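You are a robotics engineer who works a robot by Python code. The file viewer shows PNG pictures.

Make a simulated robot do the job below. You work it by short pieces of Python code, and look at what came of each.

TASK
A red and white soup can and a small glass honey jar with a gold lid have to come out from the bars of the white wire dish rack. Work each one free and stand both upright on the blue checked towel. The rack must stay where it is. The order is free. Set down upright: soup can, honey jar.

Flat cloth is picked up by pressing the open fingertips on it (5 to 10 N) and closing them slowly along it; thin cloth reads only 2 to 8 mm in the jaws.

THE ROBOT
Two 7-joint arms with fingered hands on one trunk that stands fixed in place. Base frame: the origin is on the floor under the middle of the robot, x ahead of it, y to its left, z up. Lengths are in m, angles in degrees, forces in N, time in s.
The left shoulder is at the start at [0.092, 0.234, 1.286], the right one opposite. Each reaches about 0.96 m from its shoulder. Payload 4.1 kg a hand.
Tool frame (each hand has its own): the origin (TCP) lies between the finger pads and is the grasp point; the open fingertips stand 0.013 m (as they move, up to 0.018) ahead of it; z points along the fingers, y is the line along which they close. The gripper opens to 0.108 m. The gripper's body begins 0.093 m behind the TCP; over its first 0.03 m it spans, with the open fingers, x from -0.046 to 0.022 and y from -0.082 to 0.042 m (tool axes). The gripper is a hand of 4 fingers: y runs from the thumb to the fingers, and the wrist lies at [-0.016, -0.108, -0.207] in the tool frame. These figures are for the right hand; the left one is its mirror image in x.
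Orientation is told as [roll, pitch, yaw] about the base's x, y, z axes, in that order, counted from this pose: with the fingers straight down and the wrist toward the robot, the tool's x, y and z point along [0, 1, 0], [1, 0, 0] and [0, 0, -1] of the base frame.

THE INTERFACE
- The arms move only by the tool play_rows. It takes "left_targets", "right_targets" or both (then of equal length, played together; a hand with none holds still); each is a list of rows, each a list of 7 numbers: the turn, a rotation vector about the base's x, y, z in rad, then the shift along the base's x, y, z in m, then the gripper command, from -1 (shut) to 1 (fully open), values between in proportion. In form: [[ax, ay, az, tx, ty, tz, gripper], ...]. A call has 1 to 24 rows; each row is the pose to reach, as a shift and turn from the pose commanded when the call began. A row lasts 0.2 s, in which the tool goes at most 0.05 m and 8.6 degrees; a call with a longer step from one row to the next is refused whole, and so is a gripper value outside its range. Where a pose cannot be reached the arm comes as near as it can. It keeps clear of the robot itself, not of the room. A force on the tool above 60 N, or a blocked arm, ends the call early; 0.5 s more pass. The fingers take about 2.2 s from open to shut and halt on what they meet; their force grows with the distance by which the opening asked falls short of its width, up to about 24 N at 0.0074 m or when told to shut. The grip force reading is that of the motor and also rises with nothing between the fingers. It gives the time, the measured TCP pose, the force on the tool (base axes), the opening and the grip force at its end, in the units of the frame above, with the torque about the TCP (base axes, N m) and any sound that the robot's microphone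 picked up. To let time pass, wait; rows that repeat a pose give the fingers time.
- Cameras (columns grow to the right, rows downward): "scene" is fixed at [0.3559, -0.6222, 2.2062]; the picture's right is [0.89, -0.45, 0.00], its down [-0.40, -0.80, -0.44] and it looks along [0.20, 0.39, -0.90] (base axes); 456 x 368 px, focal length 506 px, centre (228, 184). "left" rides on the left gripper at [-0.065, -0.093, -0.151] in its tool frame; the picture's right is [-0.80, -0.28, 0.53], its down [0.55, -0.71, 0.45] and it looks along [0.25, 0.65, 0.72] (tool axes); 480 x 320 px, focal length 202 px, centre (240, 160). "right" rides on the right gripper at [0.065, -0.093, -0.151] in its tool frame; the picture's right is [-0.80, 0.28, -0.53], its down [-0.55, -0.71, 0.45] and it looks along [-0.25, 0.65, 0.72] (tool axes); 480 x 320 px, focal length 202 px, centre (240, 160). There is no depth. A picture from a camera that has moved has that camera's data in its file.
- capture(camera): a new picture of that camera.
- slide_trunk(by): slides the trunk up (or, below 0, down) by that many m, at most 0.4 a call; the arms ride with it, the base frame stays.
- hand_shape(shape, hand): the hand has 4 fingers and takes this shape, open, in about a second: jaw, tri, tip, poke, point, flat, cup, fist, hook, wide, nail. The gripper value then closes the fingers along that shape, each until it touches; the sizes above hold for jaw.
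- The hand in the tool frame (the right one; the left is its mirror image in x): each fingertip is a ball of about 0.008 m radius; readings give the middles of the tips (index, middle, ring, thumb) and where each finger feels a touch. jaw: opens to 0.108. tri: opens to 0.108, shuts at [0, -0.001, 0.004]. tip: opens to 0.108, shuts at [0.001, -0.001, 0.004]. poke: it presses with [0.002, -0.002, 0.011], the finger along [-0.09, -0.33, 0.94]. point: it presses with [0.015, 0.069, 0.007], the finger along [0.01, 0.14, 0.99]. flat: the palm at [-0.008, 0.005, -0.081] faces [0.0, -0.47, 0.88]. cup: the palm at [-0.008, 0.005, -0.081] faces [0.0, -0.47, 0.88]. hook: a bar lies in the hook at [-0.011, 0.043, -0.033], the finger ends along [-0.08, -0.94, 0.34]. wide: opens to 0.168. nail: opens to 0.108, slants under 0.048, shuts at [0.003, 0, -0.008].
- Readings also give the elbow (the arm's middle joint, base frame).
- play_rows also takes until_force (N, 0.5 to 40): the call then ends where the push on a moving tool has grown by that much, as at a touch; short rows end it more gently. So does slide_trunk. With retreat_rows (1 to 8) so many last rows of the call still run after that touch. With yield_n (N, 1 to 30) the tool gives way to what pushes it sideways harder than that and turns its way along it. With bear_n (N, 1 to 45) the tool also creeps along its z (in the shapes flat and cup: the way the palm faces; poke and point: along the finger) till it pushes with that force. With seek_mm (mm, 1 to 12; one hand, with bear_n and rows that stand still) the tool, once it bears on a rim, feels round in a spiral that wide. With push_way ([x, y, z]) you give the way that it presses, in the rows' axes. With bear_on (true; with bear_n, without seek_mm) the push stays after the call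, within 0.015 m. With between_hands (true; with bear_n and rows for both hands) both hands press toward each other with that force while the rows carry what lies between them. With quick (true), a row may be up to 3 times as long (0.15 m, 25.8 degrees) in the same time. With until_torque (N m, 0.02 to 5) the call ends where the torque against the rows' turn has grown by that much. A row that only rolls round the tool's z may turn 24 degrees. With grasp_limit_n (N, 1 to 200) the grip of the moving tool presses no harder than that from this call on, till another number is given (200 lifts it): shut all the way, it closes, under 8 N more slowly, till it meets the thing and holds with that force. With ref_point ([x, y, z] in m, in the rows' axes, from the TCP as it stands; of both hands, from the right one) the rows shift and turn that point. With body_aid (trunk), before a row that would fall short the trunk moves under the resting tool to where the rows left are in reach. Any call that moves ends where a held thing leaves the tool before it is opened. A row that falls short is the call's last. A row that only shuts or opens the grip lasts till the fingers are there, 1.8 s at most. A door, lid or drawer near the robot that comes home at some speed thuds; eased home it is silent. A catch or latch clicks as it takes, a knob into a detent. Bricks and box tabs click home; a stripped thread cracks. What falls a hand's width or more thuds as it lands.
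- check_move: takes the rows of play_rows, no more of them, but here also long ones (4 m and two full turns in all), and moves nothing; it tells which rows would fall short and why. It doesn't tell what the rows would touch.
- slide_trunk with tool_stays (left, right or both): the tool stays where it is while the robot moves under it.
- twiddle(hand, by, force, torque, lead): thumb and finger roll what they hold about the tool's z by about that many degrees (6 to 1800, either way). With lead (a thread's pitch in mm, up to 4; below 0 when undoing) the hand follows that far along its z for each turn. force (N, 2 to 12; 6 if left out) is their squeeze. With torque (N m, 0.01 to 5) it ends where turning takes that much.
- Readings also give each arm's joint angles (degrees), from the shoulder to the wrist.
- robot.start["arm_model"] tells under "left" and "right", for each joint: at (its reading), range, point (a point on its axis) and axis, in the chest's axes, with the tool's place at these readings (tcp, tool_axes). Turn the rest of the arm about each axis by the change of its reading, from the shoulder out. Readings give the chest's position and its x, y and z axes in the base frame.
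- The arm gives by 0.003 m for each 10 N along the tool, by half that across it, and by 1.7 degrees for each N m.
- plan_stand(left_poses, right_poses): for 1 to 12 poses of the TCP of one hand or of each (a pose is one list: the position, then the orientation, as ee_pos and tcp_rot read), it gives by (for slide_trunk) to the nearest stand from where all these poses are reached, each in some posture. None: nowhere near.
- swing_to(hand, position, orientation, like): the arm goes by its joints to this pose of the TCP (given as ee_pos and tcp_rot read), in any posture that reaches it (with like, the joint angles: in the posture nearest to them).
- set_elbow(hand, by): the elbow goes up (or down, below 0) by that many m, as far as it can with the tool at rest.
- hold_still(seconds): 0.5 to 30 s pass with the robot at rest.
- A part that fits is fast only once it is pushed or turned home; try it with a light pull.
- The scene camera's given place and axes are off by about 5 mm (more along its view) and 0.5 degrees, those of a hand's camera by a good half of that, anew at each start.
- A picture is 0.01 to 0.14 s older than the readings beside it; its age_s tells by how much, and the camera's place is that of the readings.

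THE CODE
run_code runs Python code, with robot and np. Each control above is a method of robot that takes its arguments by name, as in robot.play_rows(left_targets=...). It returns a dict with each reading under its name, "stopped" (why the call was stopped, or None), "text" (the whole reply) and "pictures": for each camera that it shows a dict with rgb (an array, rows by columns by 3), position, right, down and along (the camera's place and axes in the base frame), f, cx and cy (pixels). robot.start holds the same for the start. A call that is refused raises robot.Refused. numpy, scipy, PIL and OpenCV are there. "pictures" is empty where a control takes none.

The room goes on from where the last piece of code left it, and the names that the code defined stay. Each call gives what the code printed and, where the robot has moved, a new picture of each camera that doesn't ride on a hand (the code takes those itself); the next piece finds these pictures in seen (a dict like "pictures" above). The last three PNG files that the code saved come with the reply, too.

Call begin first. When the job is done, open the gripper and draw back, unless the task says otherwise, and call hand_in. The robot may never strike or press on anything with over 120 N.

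Request:
begin()

```text
The code runs in /workdir/runs/start0.
clock: 0.0
left_ee_pos: [0.634, 0.0427, 1.2216]
left_tcp_rot: [0.2, 0.1, 0.0]
left_wrist_force: [0.3, -0.9, 0.4]
left_ft_torque: [-0.02, 0.04, -0.03]
left_grip_width: 0.1077
left_gripper_force: 0.2
left_shape: jaw
left_fingertips: [[-0.0083, 0.0606, 0.0041], [0.0105, 0.0603, 0.0041], [0.0285, 0.0616, 0.0001], [0.0069, -0.0607, 0.002]]
left_joint angles: [81.4, 40.4, -52.1, 116.2, 59.1, -105.1, 81.4]
left_elbow: [0.4528, 0.3654, 1.2924]
right_ee_pos: [0.4696, -0.4849, 1.1769]
right_tcp_rot: [0.0, 0.0, 0.1]
right_wrist_force: [-0.5, -0.1, 0.7]
right_ft_torque: [0.02, 0.02, 0.02]
right_grip_width: 0.1077
right_gripper_force: 0.0
right_shape: jaw
right_fingertips: [[0.0091, 0.0613, 0.0042], [-0.0101, 0.0617, 0.0038], [-0.0278, 0.0622, 0.0], [-0.0072, -0.0605, 0.0014]]
right_joint angles: [-7.8, 82.7, 31.0, 133.2, 77.8, -82.7, 37.5]
right_elbow: [0.075, -0.6206, 1.2353]
trunk travel left (down, up): [-0.775, 0.165]
chest position: [0.0047, -0.0034, 1.2678]
chest axes: [[1.0, 0.0004, -0.0034], [-0.0004, 1.0, 0.0016], [0.0034, -0.0016, 1.0]]
at 0 s; pictures: scene
```

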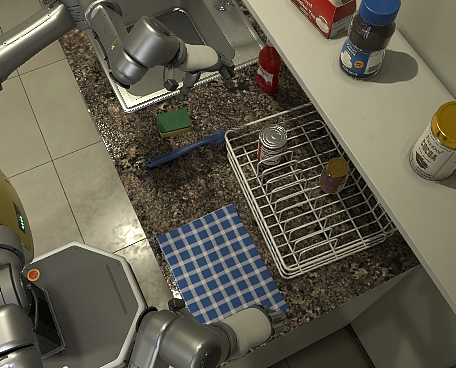

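```python
from PIL import Image
import numpy as np
def save(p,name,s=2):
    im=Image.fromarray(p['rgb']); im=im.resize((im.width*s,im.height*s),Image.LANCZOS); im.save(name)
P={}
for c,s in [('scene',3),('left',2),('right',2)]:
    r=robot.capture(camera=c); P[c]=r['pictures'][c]; save(P[c],c+'.png',s)
    print({k:v for k,v in P[c].items() if k!='rgb'})
print(robot.start.keys())
print(robot.start['arm_model'])
```

```text
{'position': array([ 0.3559, -0.6222,  2.2062]), 'right': array([ 0.8926, -0.4509,  0.    ]), 'down': array([-0.4049, -0.8015, -0.4399]), 'along': array([ 0.1984,  0.3927, -0.898 ]), 'f': 505.5, 'cx': 228.0, 'cy': 184.0, 'age_s': 0.04}
{'position': array([ 0.5404, -0.024 ,  1.3737]), 'right': array([-0.284 , -0.7973, -0.5326]), 'down': array([-0.7064,  0.5496, -0.4462]), 'along': array([ 0.6484,  0.2495, -0.7193]), 'f': 202.3, 'cx': 240.0, 'cy': 160.0, 'age_s': 0.021}
{'position': array([ 0.3769, -0.4199,  1.3286]), 'right': array([ 0.285 , -0.7976,  0.5317]), 'down': array([-0.7057, -0.5499, -0.4467]), 'along': array([ 0.6487, -0.2479, -0.7195]), 'f': 202.3, 'cx': 240.0, 'cy': 160.0, 'age_s': 0.024}
dict_keys(['stopped', 'text', 'clock', 'left_ee_pos', 'left_tcp_rot', 'left_wrist_force', 'left_ft_torque', 'left_grip_width', 'left_gripper_force', 'left_shape', 'left_fingertips', 'left_joint angles', 'left_elbow', 'right_ee_pos', 'right_tcp_rot', 'right_wrist_force', 'right_ft_torque', 'right_grip_width', 'right_gripper_force', 'right_shape', 'right_fingertips', 'right_joint angles', 'right_elbow', 'trunk travel left (down, up)', 'chest position', 'chest axes', 'pictures', 'arm_model'])
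{'left': {'at': [81.44, 40.4, -52.09, 116.15, 59.1, -105.11, 81.44], 'range': [[-66.0, 170.0], [-23.0, 147.0], [-147.0, 147.0], [2.0, 144.0], [-164.0, 164.0], [-115.0, 115.0], [-172.0, 172.0]], 'point': [[0.0657, 0.1677, 0.0002], [0.0872, 0.2359, 0.0179], [0.1916, 0.2838, 0.0165], [0.4477, 0.3685, 0.0236], [0.4744, 0.2675, 0.0591], [0.5159, 0.0632, 0.1648], [0.5492, 0.0631, 0.121]], 'axis': [[0.001, -0.9558, -0.2939], [0.1457, -0.2907, 0.9457], [-0.9089, -0.4169, 0.0119], [0.1252, -0.2999, -0.9457], [0.0435, 0.954, -0.2967], [-0.7863, -0.1505, -0.5993], [-0.6064, 0.0017, 0.7952]], 'slides': [False, False, False, False, False, False, False], 'tcp': [0.6253, 0.0466, -0.0415], 'tool_axes': [[-0.0004, 1.0, -0.0024], [1.0, 0.0004, 0.0057], [0.0057, -0.0024, -1.0]]}, 'right': {'at': [-7.83, 82.68, 31.02, 133.21, 77.83, -82.69, 37.47], 'range': [[-66.0, 170.0], [-23.0, 147.0], [-147.0, 147.0], [2.0, 144.0], [-164.0, 164.0], [-115.0, 115.0], [-172.0, 172.0]], 'point': [[0.0657, -0.1636, 0.0008], [0.0628, -0.2371, 0.0011], [0.0563, -0.3509, -0.0129], [0.07, -0.6197, -0.0332], [0.1627, -0.5807, 0.0122], [0.352, -0.4965, 0.1204], [0.3854, -0.4967, 0.0767]], 'axis': [[-0.001, -0.9549, 0.2971], [-0.9911, 0.0405, 0.1267], [-0.0561, -0.9909, -0.1223], [-0.4073, -0.0891, 0.9089], [0.7028, 0.605, 0.3743], [0.4843, -0.7922, 0.3712], [0.6063, -0.002, -0.7952]], 'slides': [False, False, False, False, False, False, False], 'tcp': [0.4614, -0.4809, -0.086], 'tool_axes': [[-0.0006, 1.0, -0.003], [1.0, 0.0007, 0.0056], [0.0056, -0.003, -1.0]]}}
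at 0 s; pictures: scene.png, left.png, right.png
```

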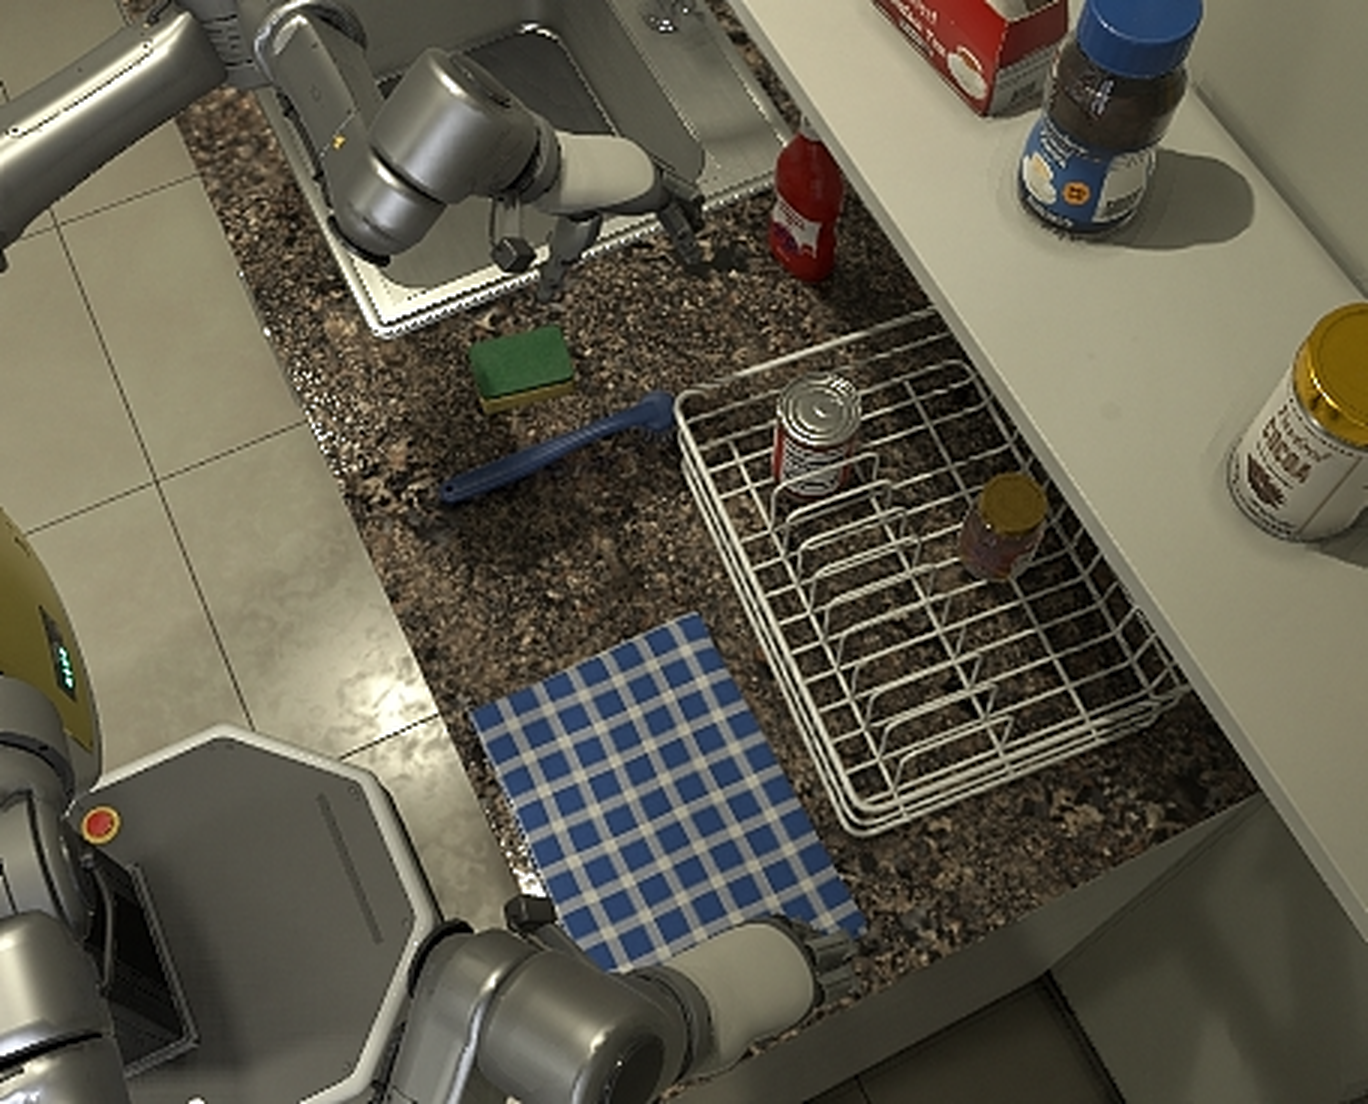

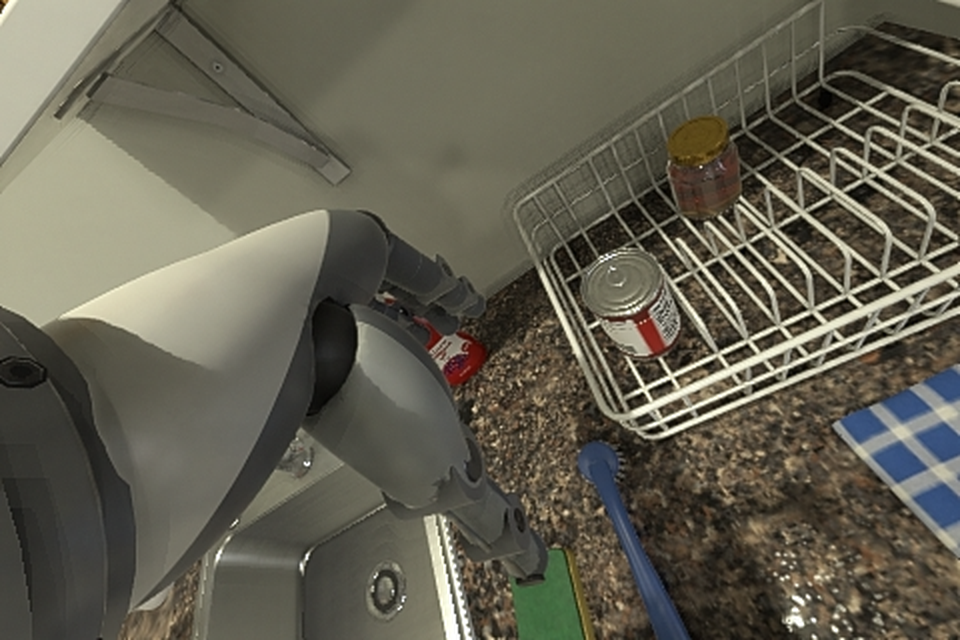

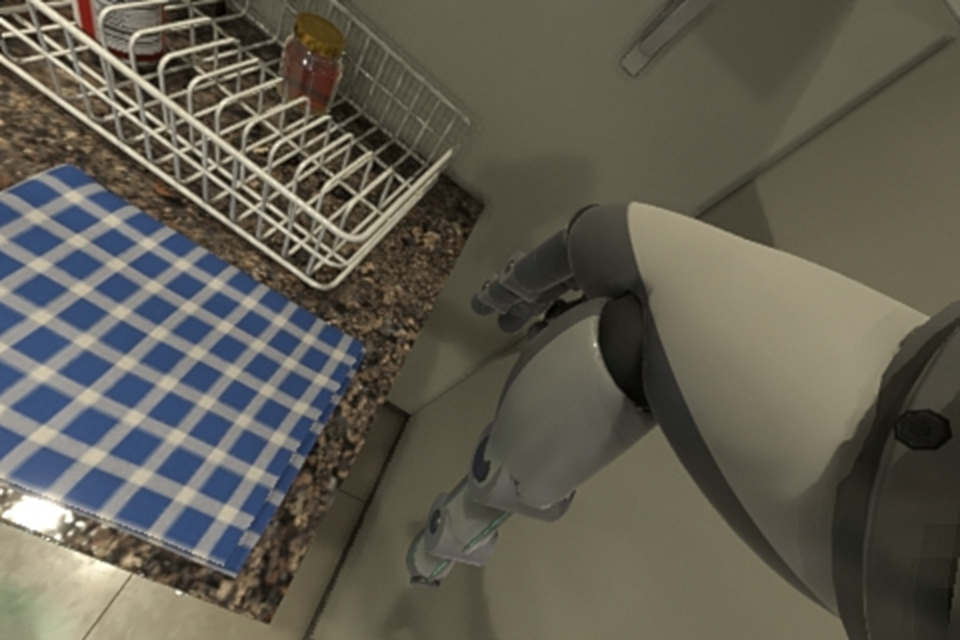

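```python
def ray(p,u,v,s=1):
    u=(u+0.5)/s-0.5; v=(v+0.5)/s-0.5
    d=p['along']+p['right']*(u-p['cx']+0.5)/p['f']+p['down']*(v-p['cy']+0.5)/p['f']
    return np.array(p['position']),d/np.linalg.norm(d)
def tri(rays):
    A=np.zeros((3,3));b=np.zeros(3)
    for o,d in rays:
        M=np.eye(3)-np.outer(d,d);A+=M;b+=M@o
    x=np.linalg.solve(A,b)
    return x.round(4),[round(float(np.linalg.norm(np.cross(x-o,d))),4) for o,d in rays]
def onz(r,z):
    o,d=r; return (o+d*(z-o[2])/d[2]).round(4)
def proj(p,x,s=1):
    d=np.array(x)-p['position'];z=d@p['along']
    return np.array([(p['cx']+p['f']*(d@p['right'])/z)*s,(p['cy']+p['f']*(d@p['down'])/z)*s])
S,L,R=P['scene'],P['left'],P['right']
print('can',tri([ray(S,820,408,3),ray(L,623,283,2)]))
print('jar',tri([ray(S,1013,503,3),ray(L,699,140,2),ray(R,320,32,2)]))
print('towel1',tri([ray(S,697,614,3),ray(L,834,424,2),ray(R,66,165,2)]))
print('towel2',tri([ray(S,866,925,3),ray(R,364,345,2)]))
print('rack corner top',tri([ray(S,679,398,3),ray(L,616,418,2)]))
print('rack corner top',tri([ray(S,858,808,3),ray(R,356,240,2)]))
print('counter corner',onz(ray(R,270,622,2),0.92), onz(ray(R,484,205,2),0.92))
for z in [1.3,1.35,1.4,1.45,1.5]:
    print(z,onz(ray(S,735,0,3),z),onz(ray(S,1368,925,3),z))
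for u,v in [(0,165),(140,0),(0,135),(112,0)]:
    o,d=ray(L,u,v,2); print(d,[ (o+d*(x-o[0])/d[0]).round(3) for x in (0.7,0.75,0.8)])
def crop(p,box,name,s=6):
    im=Image.fromarray(p['rgb']).crop(box); im=im.resize((im.width*s,im.height*s),Image.BICUBIC); im.save(name)
crop(S,(215,95,405,285),'a.png',6)
crop(L,(250,30,450,230),'b.png',6)
crop(R,(0,0,240,150),'c.png',5)
```

```text
can (array([ 0.7751, -0.0515,  1.0533]), [0.0081, 0.0081])
jar (array([ 0.8859, -0.1998,  1.0324]), [0.0077, 0.0063, 0.0046])
towel1 (array([ 0.6164, -0.1278,  0.9217]), [0.0064, 0.0029, 0.0052])
towel2 (array([ 0.6194, -0.4432,  0.9139]), [0.0024, 0.0024])
rack corner top (array([0.6668, 0.0135, 1.0591]), [0.0072, 0.0072])
rack corner top (array([ 0.635 , -0.3787,  1.0372]), [0.0032, 0.0032])
counter corner [ 0.3688 -0.4956  0.92  ] [ 0.9695 -0.4903  0.92  ]
1.3 [0.8175 0.1991 1.3   ] [ 0.8076 -0.6296  1.3   ]
1.35 [0.7921 0.1538 1.35  ] [ 0.7826 -0.6292  1.35  ]
1.4 [0.7666 0.1085 1.4   ] [ 0.7577 -0.6288  1.4   ]
1.45 [0.7411 0.0631 1.45  ] [ 0.7328 -0.6284  1.45  ]
1.5 [0.7156 0.0178 1.5   ] [ 0.7079 -0.628   1.5   ]
[0.78567638 0.61648851 0.05152236] [array([0.7  , 0.101, 1.384]), array([0.75 , 0.14 , 1.387]), array([0.8  , 0.18 , 1.391])]
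[0.94678742 0.31756464 0.05240503] [array([0.7  , 0.03 , 1.383]), array([0.75 , 0.046, 1.385]), array([0.8  , 0.063, 1.388])]
[0.80868161 0.5839004  0.07137484] [array([0.7  , 0.091, 1.388]), array([0.75 , 0.127, 1.392]), array([0.8  , 0.163, 1.397])]
[0.93567233 0.34488387 0.0746485 ] [array([0.7  , 0.035, 1.386]), array([0.75 , 0.053, 1.39 ]), array([0.8  , 0.072, 1.394])]
at 0 s; pictures: a.png, b.png, c.png
```

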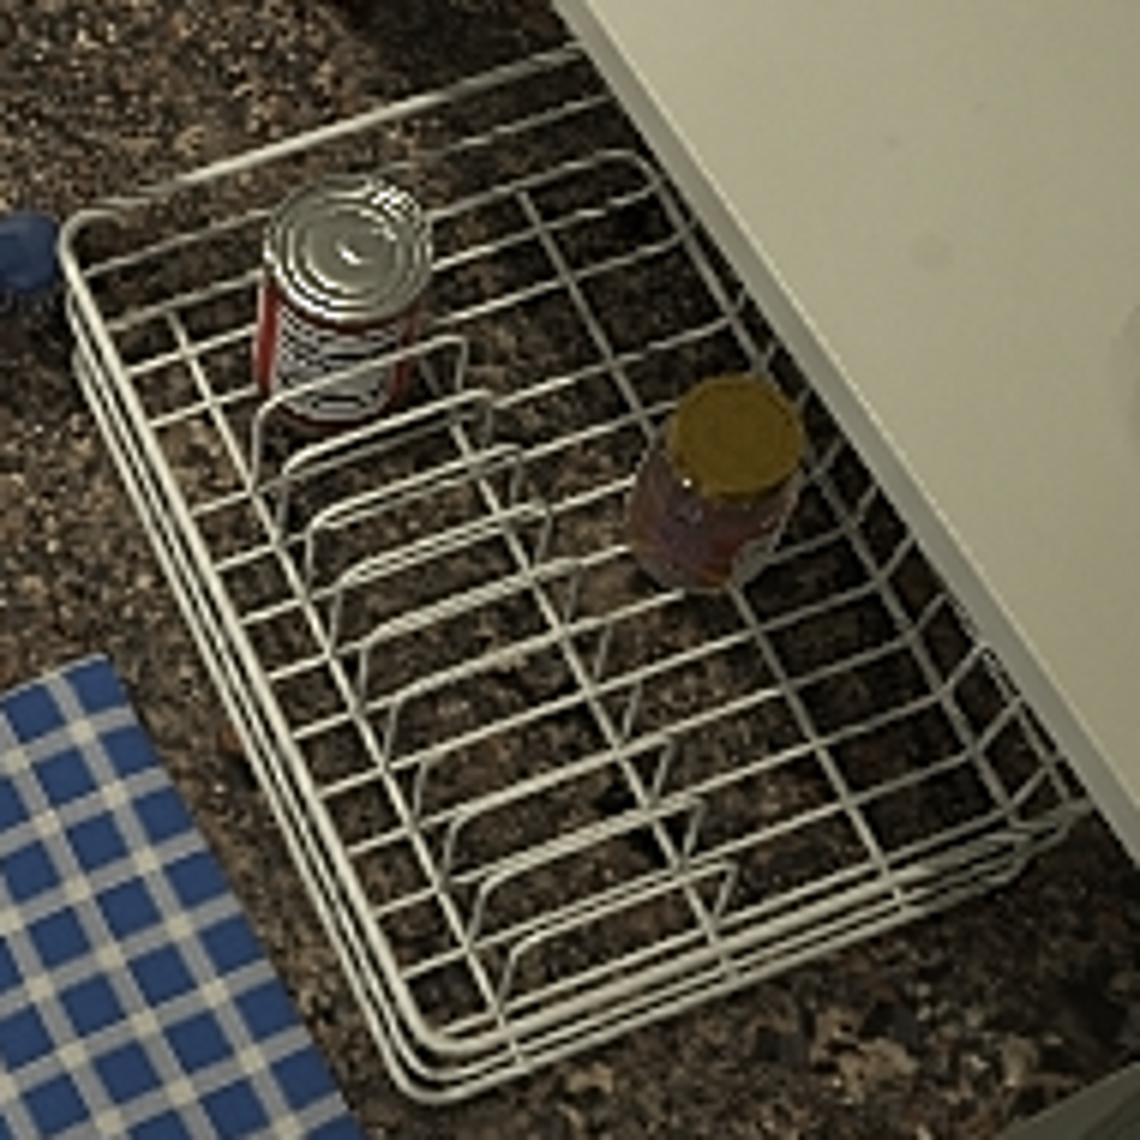

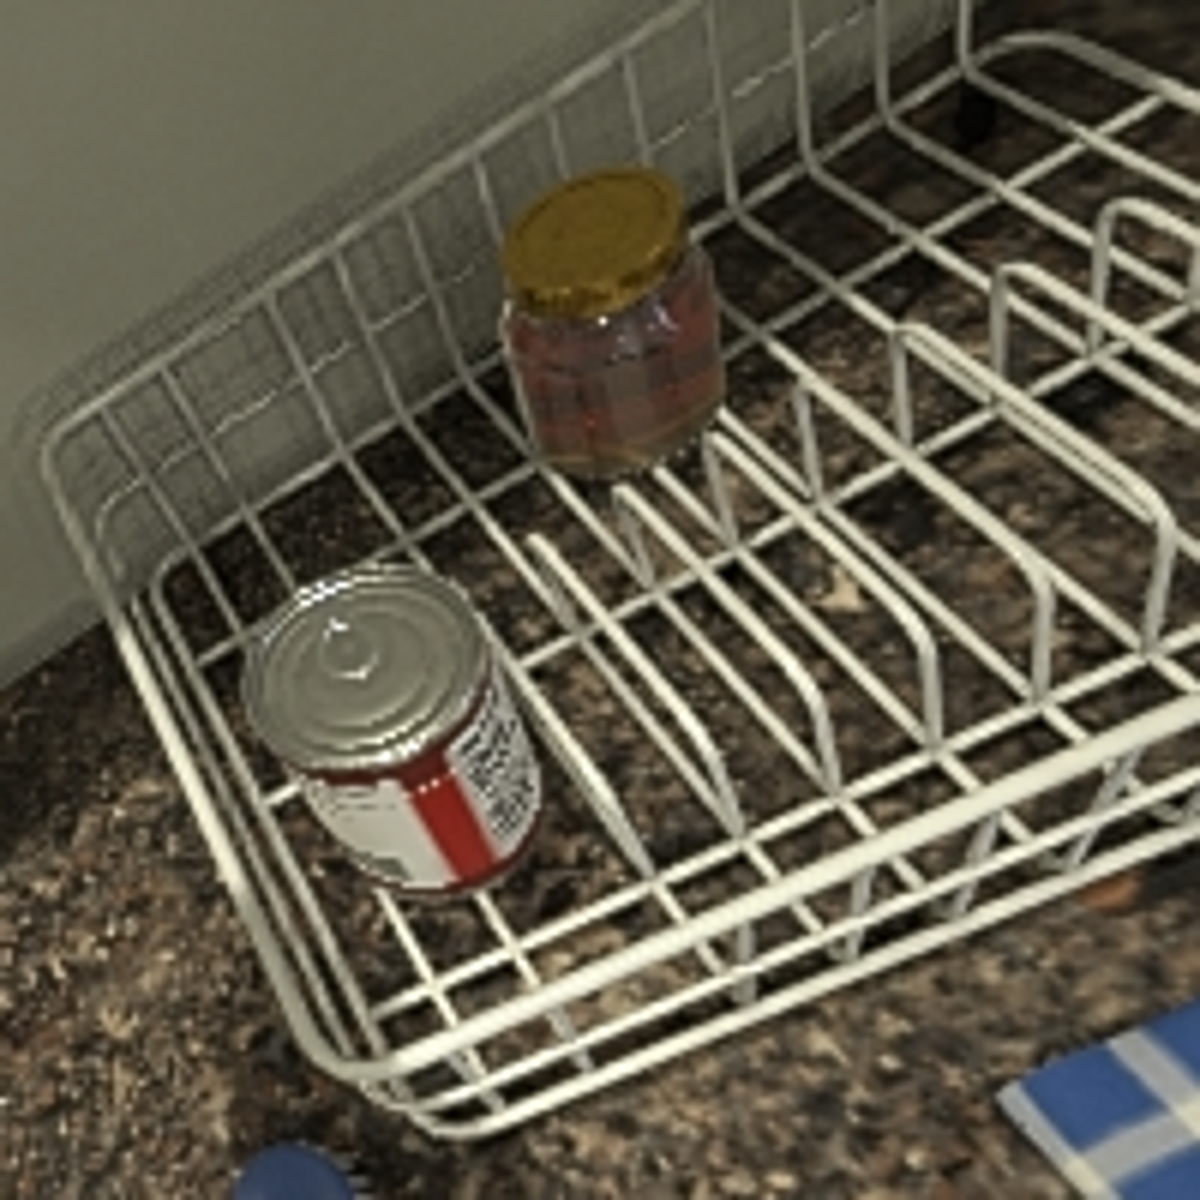

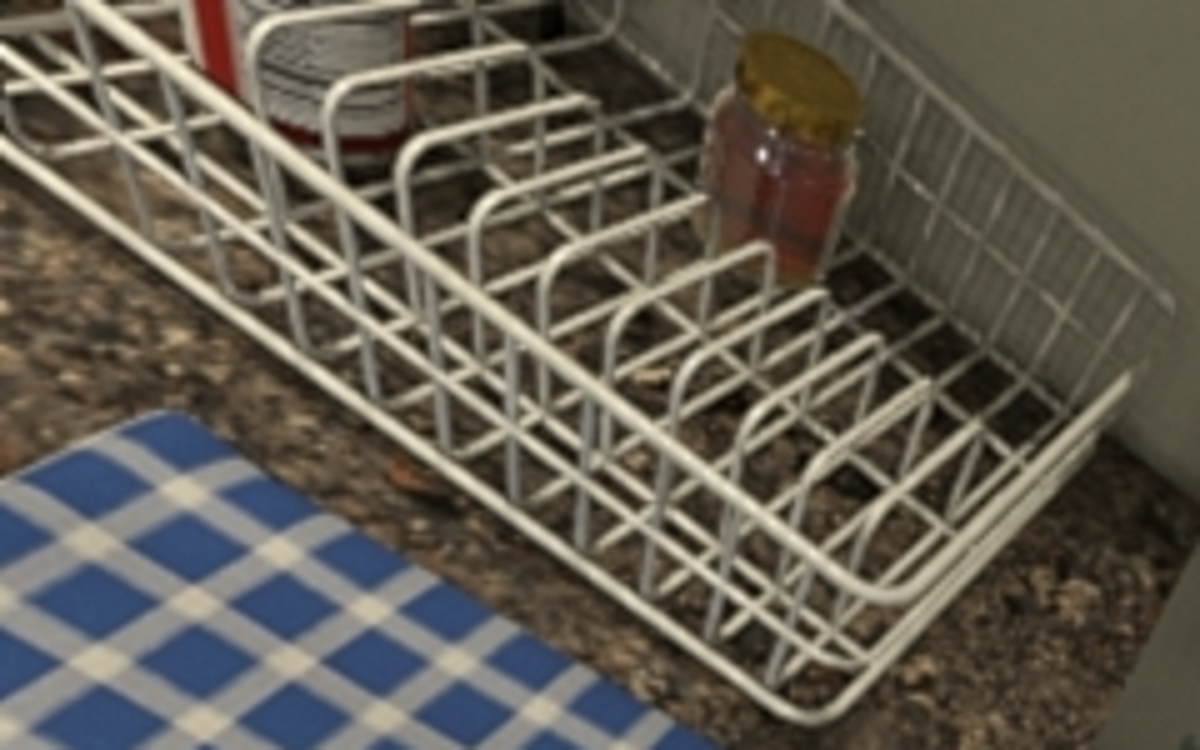

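```python
from scipy.spatial.transform import Rotation as Rot
R0=np.array([[0,1,0],[1,0,0],[0,0,-1.]]).T
last=robot.start
G={'left':1.0,'right':1.0}
CMD={h:[np.array(last[h+'_ee_pos']),Rot.from_euler('xyz',last[h+'_tcp_rot'],degrees=True)] for h in G}
def show(r,h):
    print(h,'t',r['clock'],'stop',r['stopped'],'pos',r[h+'_ee_pos'],'rot',r[h+'_tcp_rot'],'F',r[h+'_wrist_force'],'T',r[h+'_ft_torque'],'w',r[h+'_grip_width'],'gf',r[h+'_gripper_force'],'elbow',r[h+'_elbow'],'q',r[h+'_joint angles'])
def mkrows(h,pos=None,rot=None,g=None,step=0.03,astep=6,hold=0):
    p0=np.array(last[h+'_ee_pos']); r0=Rot.from_euler('xyz',last[h+'_tcp_rot'],degrees=True)
    dp=np.zeros(3) if pos is None else np.array(pos)-p0
    rv=np.zeros(3) if rot is None else (Rot.from_euler('xyz',rot,degrees=True)*r0.inv()).as_rotvec()
    n=max(1,int(np.ceil(np.linalg.norm(dp)/step)),int(np.ceil(np.degrees(np.linalg.norm(rv))/astep)))
    g=G[h] if g is None else g
    rows=[[*map(float,rv*(i+1)/n),*map(float,dp*(i+1)/n),float(g)] for i in range(n)]
    return rows+[rows[-1]]*hold
def mv(h,pos=None,rot=None,g=None,step=0.03,astep=6,hold=0,**kw):
    global last
    rows=mkrows(h,pos,rot,g,step,astep,hold)
    assert len(rows)<=24,len(rows)
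    last=robot.play_rows(**{h+'_targets':rows},**kw)
    if g is not None: G[h]=g
    show(last,h); return last
def chk(h,pos=None,rot=None):
    r=robot.check_move(**{h+'_targets':mkrows(h,pos,rot,step=0.04,astep=8)}); print(r['text']); return r
def cap(c,name=None,s=2):
    p=robot.capture(camera=c)['pictures'][c]
    if name: save(p,name,s)
    return p
chk('left',[0.66,0.03,1.15],[0,0,0])
r=mv('left',[0.66,0.03,1.15],[0,0,0]); print(r['text'])
L1=cap('left','a.png',3)
```

```text
every row is in reach
left fingertips at the last pose, as now bent (base frame): [[0.719, 0.022, 1.148], [0.719, 0.041, 1.148], [0.72, 0.059, 1.151], [0.597, 0.038, 1.149]]
left t 1.7 stop None pos [0.6589, 0.0291, 1.1507] rot [0.2, 0.1, 0.0] F [-0.5, 0.5, -0.5] T [-0.01, 0.01, 0.01] w 0.1077 gf 0.1 elbow [0.4503, 0.3638, 1.2644] q [78.7, 39.2, -60.8, 112.9, 52.8, -96.7, 82.7]
clock: 1.7
left_ee_pos: [0.6589, 0.0291, 1.1507]
left_tcp_rot: [0.2, 0.1, 0.0]
left_wrist_force: [-0.5, 0.5, -0.5]
left_ft_torque: [-0.01, 0.01, 0.01]
left_grip_width: 0.1077
left_gripper_force: 0.1
left_shape: jaw
left_fingertips: [[-0.0083, 0.0606, 0.0041], [0.0105, 0.0603, 0.0041], [0.0285, 0.0616, 0.0001], [0.0069, -0.0607, 0.002]]
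left_joint angles: [78.7, 39.2, -60.8, 112.9, 52.8, -96.7, 82.7]
left_elbow: [0.4503, 0.3638, 1.2644]
right_ee_pos: [0.4692, -0.4852, 1.1766]
right_tcp_rot: [0.1, 0.0, 0.1]
right_wrist_force: [-0.8, 0.1, 0.2]
right_ft_torque: [-0.03, 0.02, 0.01]
right_grip_width: 0.1077
right_gripper_force: 0.1
right_shape: jaw
right_fingertips: [[0.0091, 0.0613, 0.0042], [-0.0101, 0.0617, 0.0038], [-0.0278, 0.0622, 0.0], [-0.0072, -0.0605, 0.0014]]
right_joint angles: [-7.8, 82.7, 31.1, 133.2, 78.0, -82.8, 37.4]
right_elbow: [0.0723, -0.6219, 1.2349]
left joints allow a turn about the tool's z of: [180.0, -130.0]
trunk travel left (down, up): [-0.775, 0.165]
chest position: [0.0044, -0.0018, 1.2669]
chest axes: [[1.0, 0.0, -0.0034], [0.0, 1.0, 0.0017], [0.0034, -0.0017, 1.0]]
at 2 s; pictures: scene, a.png
```

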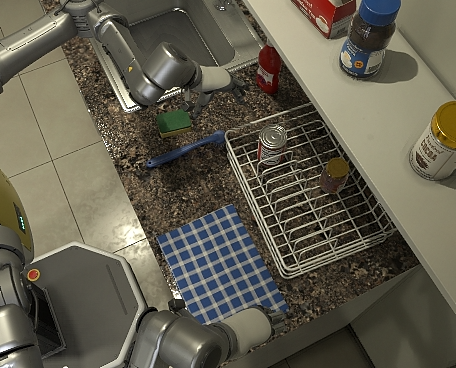

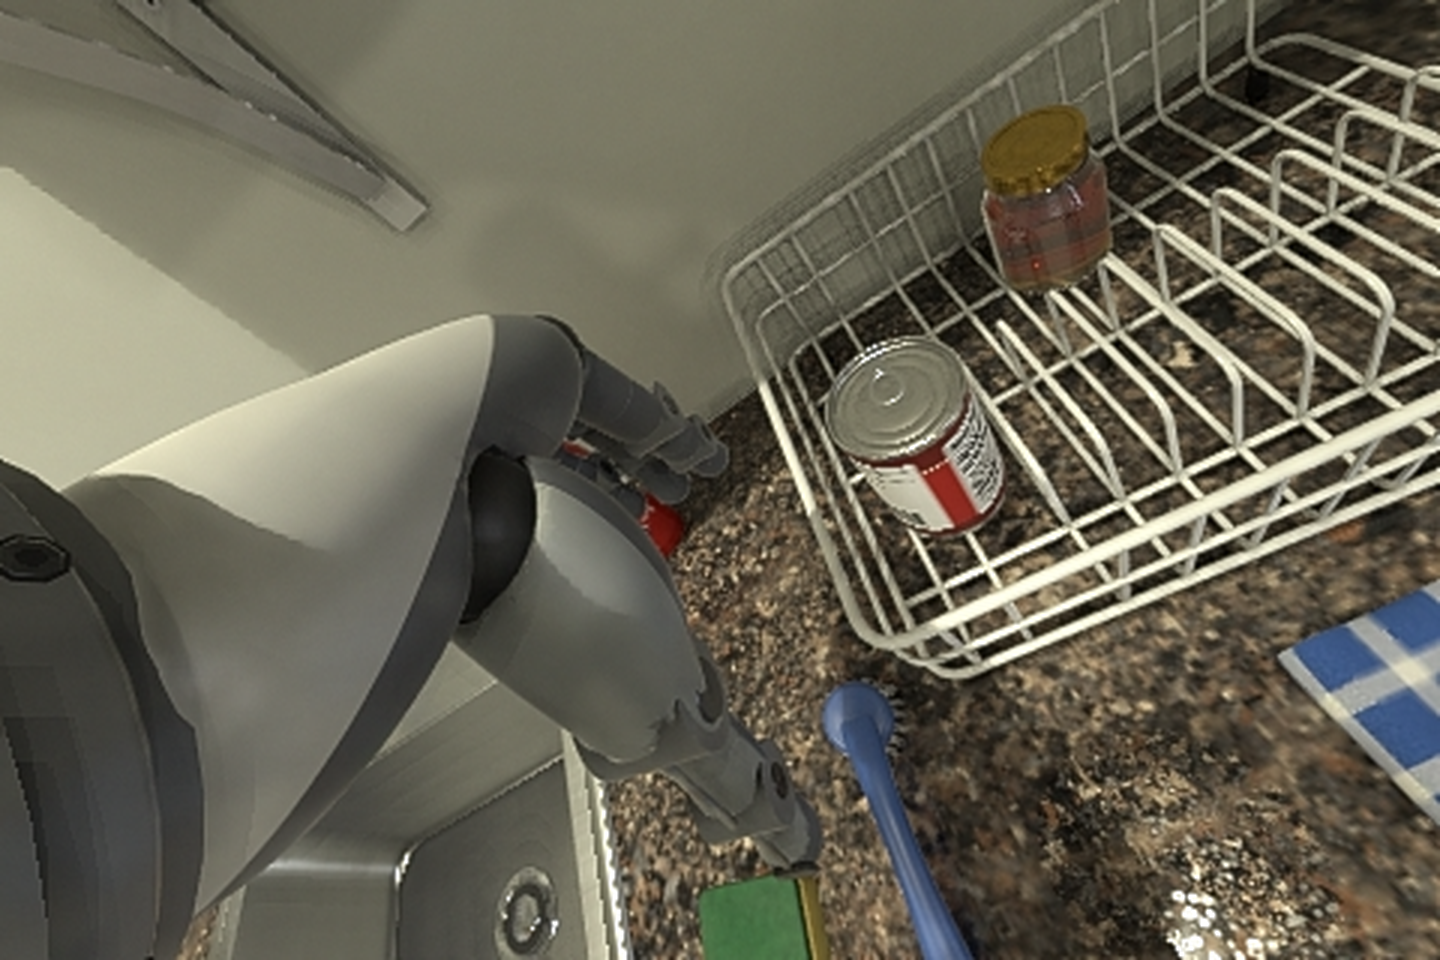

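```python
r=mv('left',[0.755,-0.02,1.125],[0,0,0])
L2=cap('left','a.png',3)
R1=cap('right','b.png',2)
```

```text
left t 3.7 stop None pos [0.7542, -0.0191, 1.125] rot [-0.1, -0.3, 0.0] F [0.5, 0.0, -0.8] T [0.01, 0.01, 0.02] w 0.1079 gf 0.1 elbow [0.471, 0.29, 1.2612] q [81.8, 28.3, -65.0, 87.8, 49.4, -85.4, 73.8]
at 4 s; pictures: scene, a.png, b.png
```

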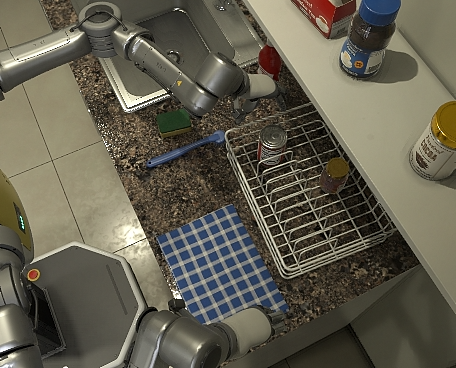

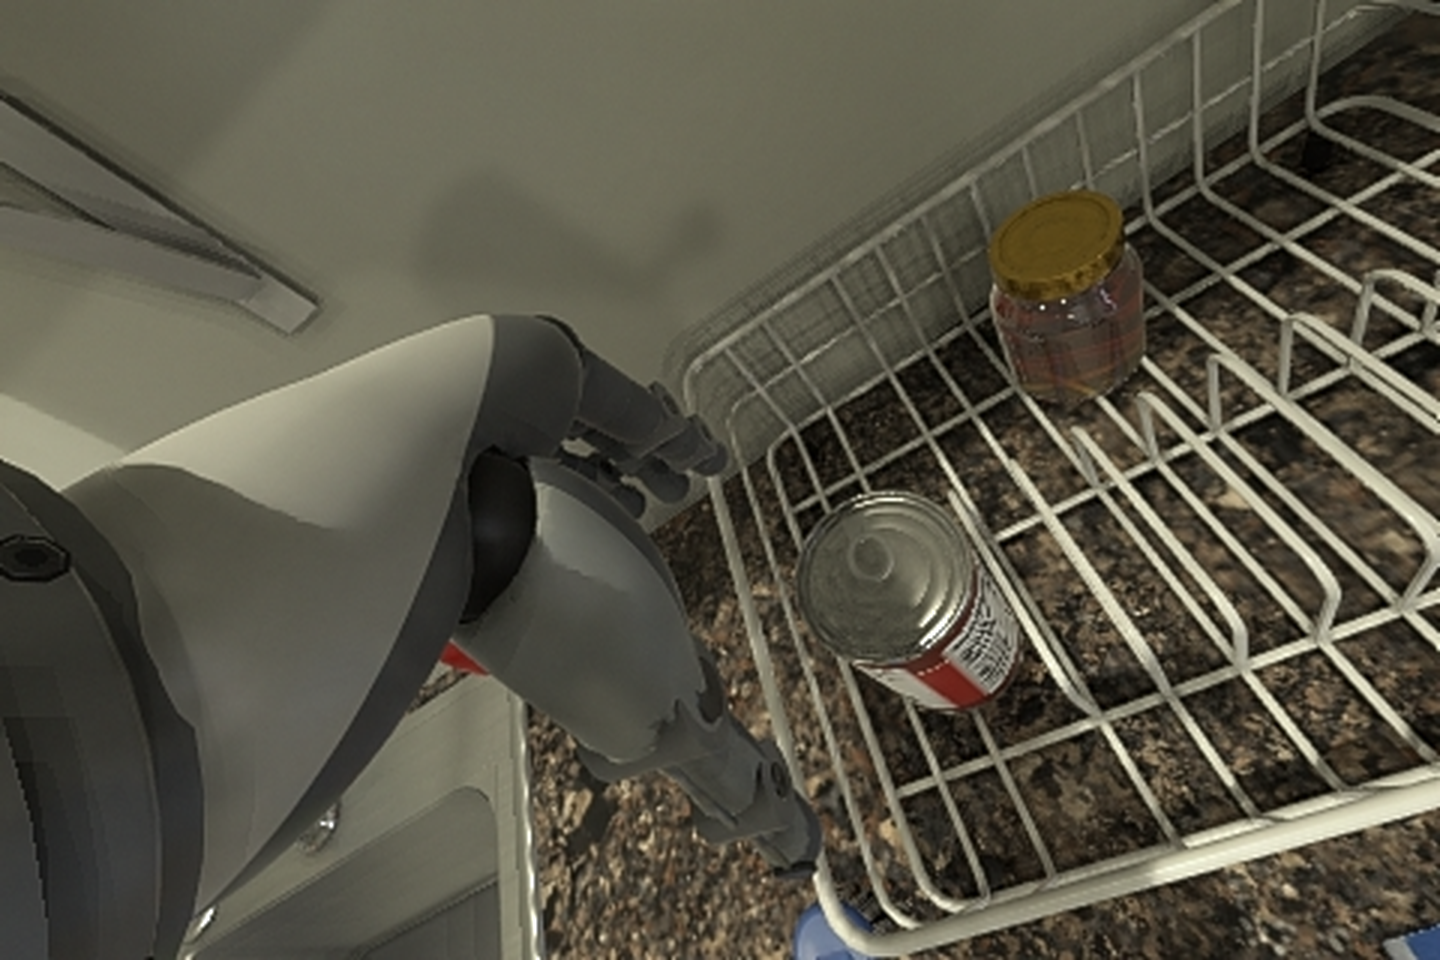

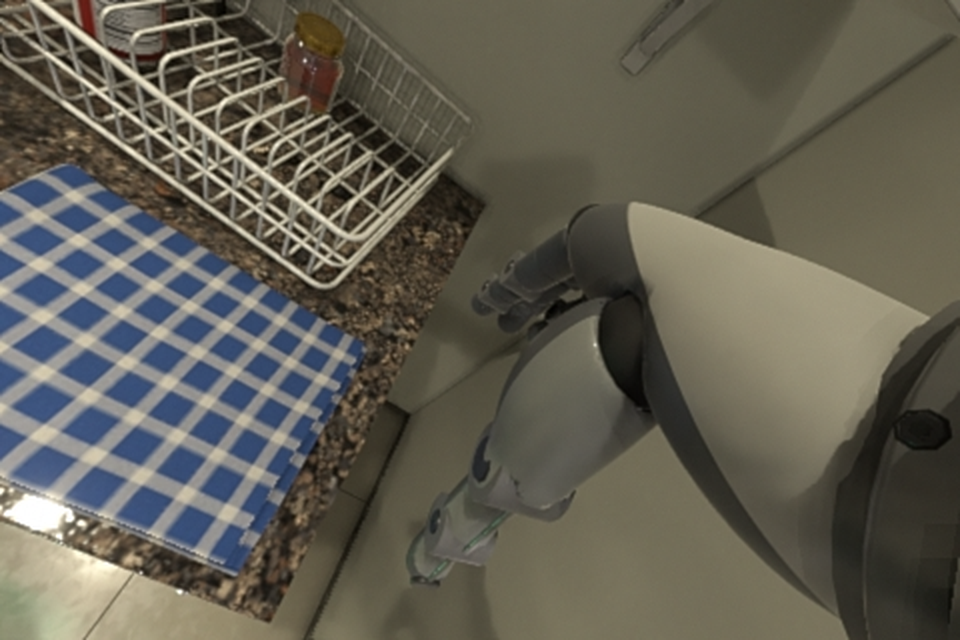

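```python
print('can',tri([ray(L,623,283,2),ray(L1,897,398,3),ray(L2,886,575,3)]))
print('jar',tri([ray(L,697,137,2),ray(L1,1035,141,3),ray(L2,1057,236,3)]))
print('jar+R',tri([ray(L,697,137,2),ray(L1,1035,141,3),ray(L2,1057,236,3),ray(R,320,30,2)]))
print('rim FL',tri([ray(L,616,418,2),ray(L1,885,643,3),ray(L2,868,948,3)]))
print('rim BL',tri([ray(L,515,210,2),ray(L1,727,280,3),ray(L2,690,372,3)]))
print('divider rear top',tri([ray(L1,1160,230,3),ray(L2,1290,318,3)]))
print('divider rear base',tri([ray(L1,1168,302,3),ray(L2,1284,390,3)]))
print('towel',tri([ray(L,834,424,2),ray(L1,1279,656,3),ray(L2,1386,946,3)]))
from scipy.optimize import least_squares
def fitc(obs,x0):
    def res(x):
        out=[]
        for p,s,pts in obs:
            for u,v in pts:
                o,d=ray(p,u,v,s); q=o+d*(x[2]-o[2])/d[2]
                out.append(np.hypot(q[0]-x[0],q[1]-x[1])-x[3])
        return out
    f=least_squares(res,x0); return f.x.round(4),np.abs(f.fun).max().round(4)
print(fitc([(L2,3,[(797,580),(885,491),(975,570),(885,662),(822,520),(950,512),(950,635),(822,638)]),(L1,3,[(825,412),(910,337),(969,385),(885,462),(850,360),(945,437)])],[0.77,-0.05,1.05,0.033]))
from PIL import ImageDraw
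def draw(p,circs,name,s=3,box=None):
    im=Image.fromarray(p['rgb']); im=im.resize((im.width*s,im.height*s),Image.BICUBIC); D=ImageDraw.Draw(im)
    for (x,y,z,r_) in circs:
        pts=[tuple(proj(p,[x+r_*np.cos(a),y+r_*np.sin(a),z],s)) for a in np.linspace(0,2*np.pi,40)]
        D.line(pts,fill=(0,255,0),width=1)
    if box: im=im.crop([b*s for b in box])
    im.save(name)
```

```text
can (array([ 0.7771, -0.0559,  1.0398]), [0.0012, 0.0007, 0.0009])
jar (array([ 0.8814, -0.2034,  1.0385]), [0.0015, 0.0012, 0.0011])
jar+R (array([ 0.8773, -0.2013,  1.0405]), [0.0005, 0.0019, 0.0027, 0.0044])
rim FL (array([0.6691, 0.013 , 1.032 ]), [0.0017, 0.0014, 0.0007])
rim BL (array([ 0.9749, -0.0089,  1.0316]), [0.0021, 0.0013, 0.0014])
divider rear top (array([ 0.7886, -0.2181,  1.0267]), [0.012, 0.012])
divider rear base (array([ 0.7971, -0.2308,  0.9546]), [0.0137, 0.0137])
towel (array([ 0.617 , -0.131 ,  0.9175]), [0.0008, 0.0007, 0.0015])
(array([ 0.7815, -0.0542,  1.0385,  0.0389]), np.float64(0.0022))
at 4 s; pictures: none, as the robot has not moved
```

```python
C=[(0.780,-0.055,1.039,0.0378),(0.780,-0.055,0.94,0.0378),(0.882,-0.2035,1.038,0.028),(0.882,-0.2035,1.0,0.034),(0.882,-0.2035,0.945,0.031)]
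draw(L2,C,'a.png',6,(240,50,420,250))
draw(L1,C,'b.png',6,(240,20,420,220))
draw(R1,C,'c.png',6,(0,0,220,120))
```

```text
at 4 s; pictures: a.png, b.png, c.png
```

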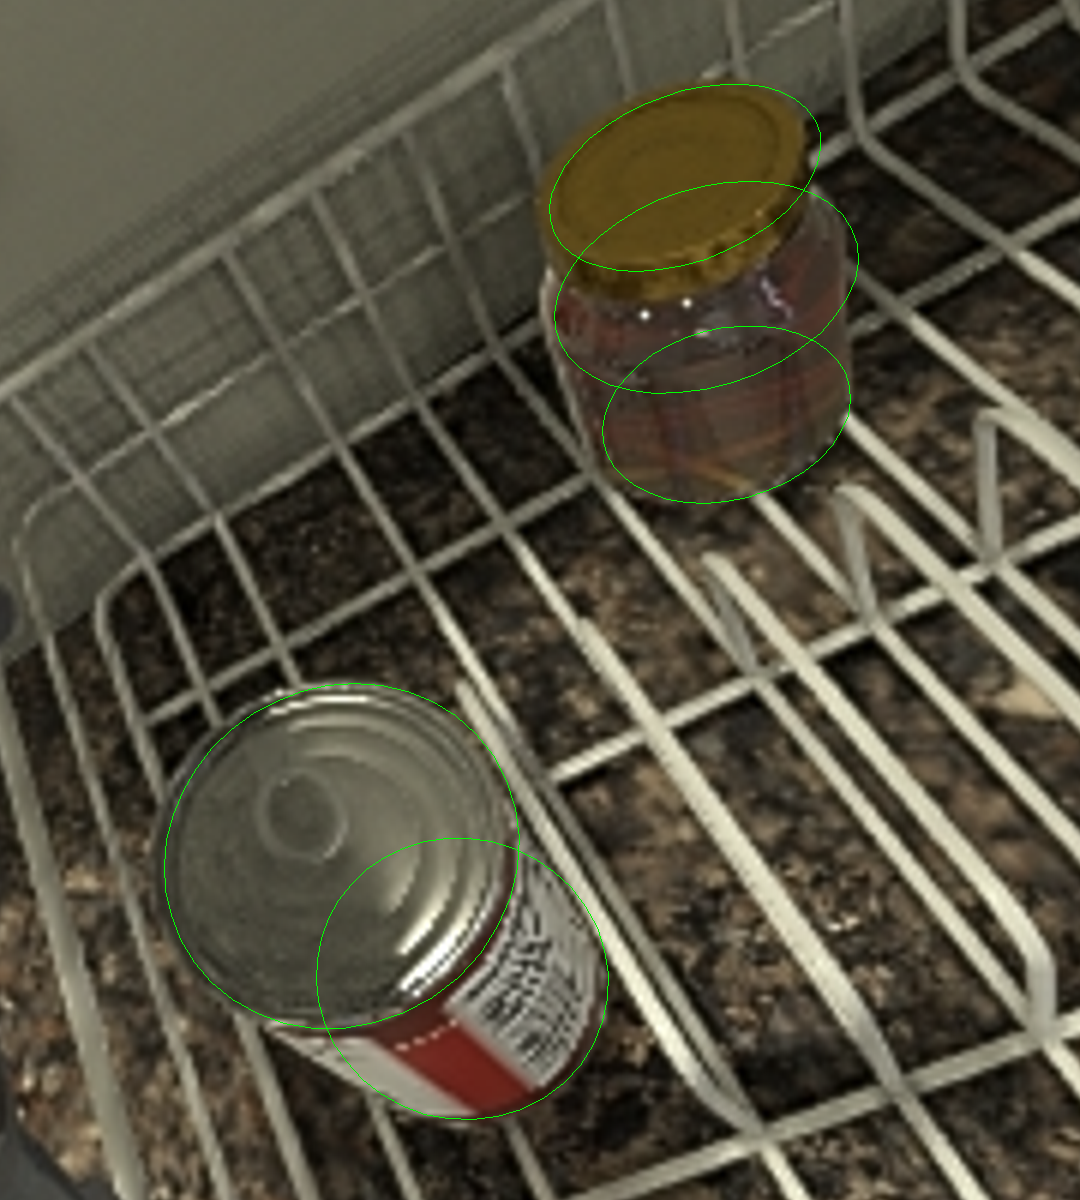

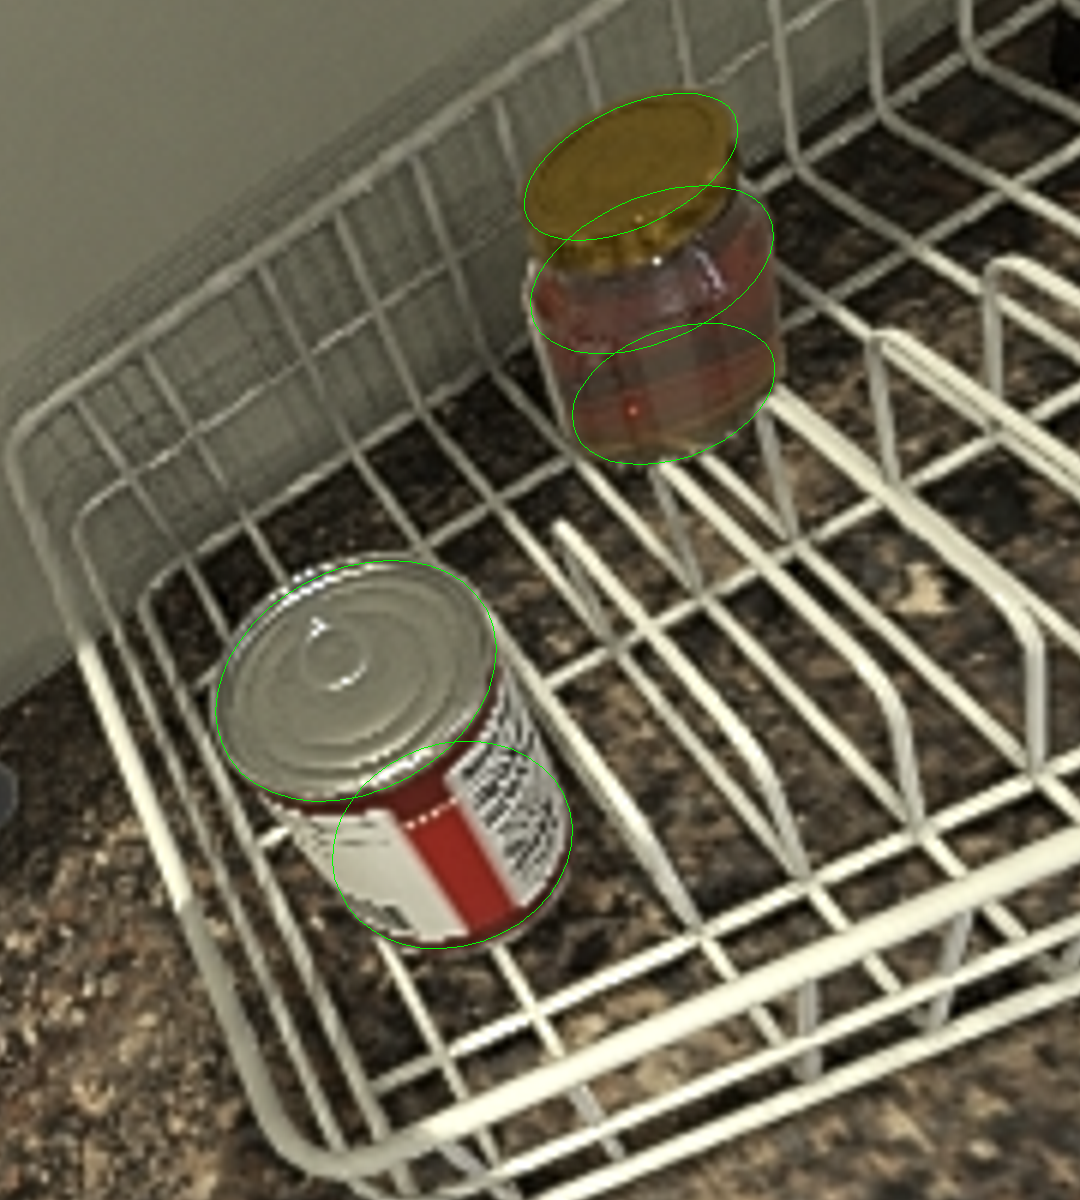

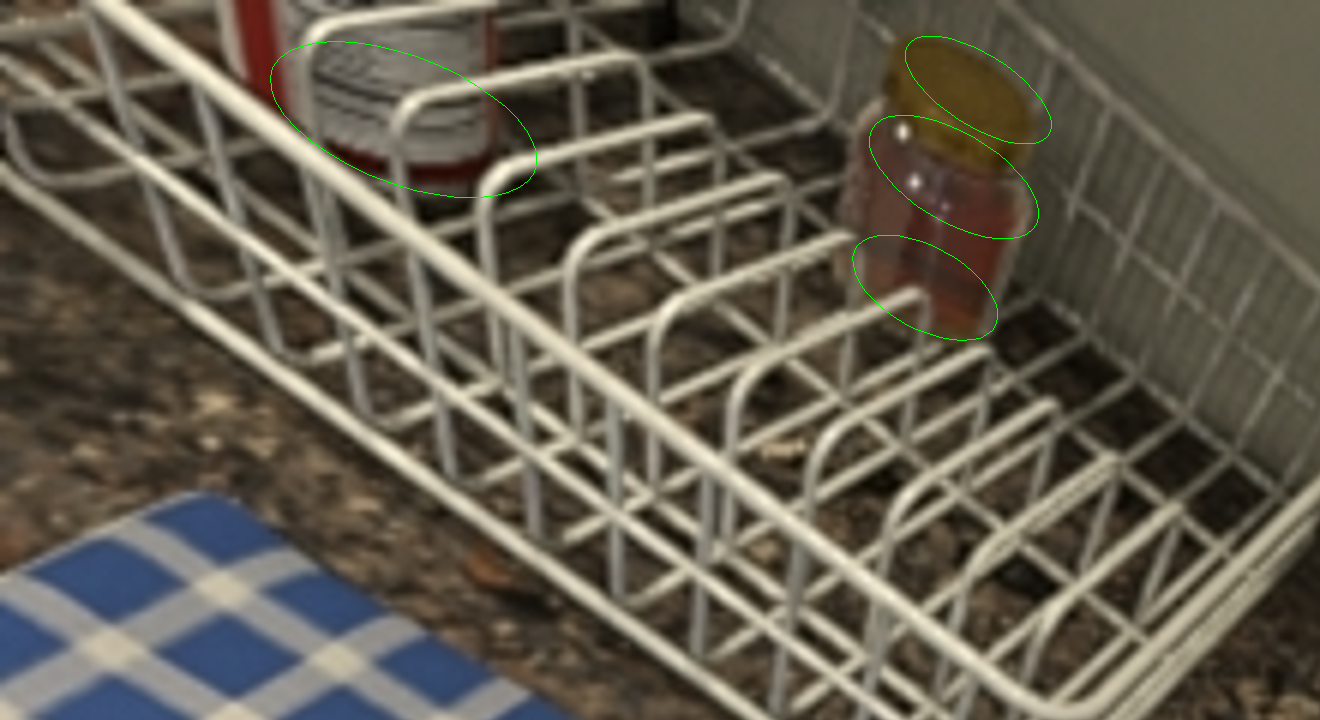

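```python
r=mv('left',[0.779,-0.058,1.07],[0,0,0],step=0.02)
L3=cap('left')
C=[(0.779,-0.054,1.039,0.038),(0.779,-0.054,0.938,0.038)]
def tips(h):
    p0=np.array(last[h+'_ee_pos']); Rm=Rot.from_euler('xyz',last[h+'_tcp_rot'],degrees=True).as_matrix()@R0
    return [p0+Rm@np.array(t) for t in last[h+'_fingertips']]
print(np.round(tips('left'),4))
draw(L3,C+[(*t,0.008) for t in tips('left')],'a.png',4,(150,60,430,320))
```

```text
left t 5.8 stop None pos [0.7776, -0.0573, 1.0705] rot [-0.4, 0.0, 0.1] F [-0.1, -0.3, 0.3] T [-0.04, 0.01, 0.03] w 0.1079 gf 0.0 elbow [0.4729, 0.2411, 1.2366] q [80.6, 20.4, -67.9, 76.1, 46.2, -79.3, 72.7]
[[ 0.8382 -0.0655  1.0665]
 [ 0.8392 -0.0476  1.0661]
 [ 0.8392 -0.0287  1.0702]
 [ 0.7169 -0.0505  1.0685]]
at 6 s; pictures: scene, a.png
```

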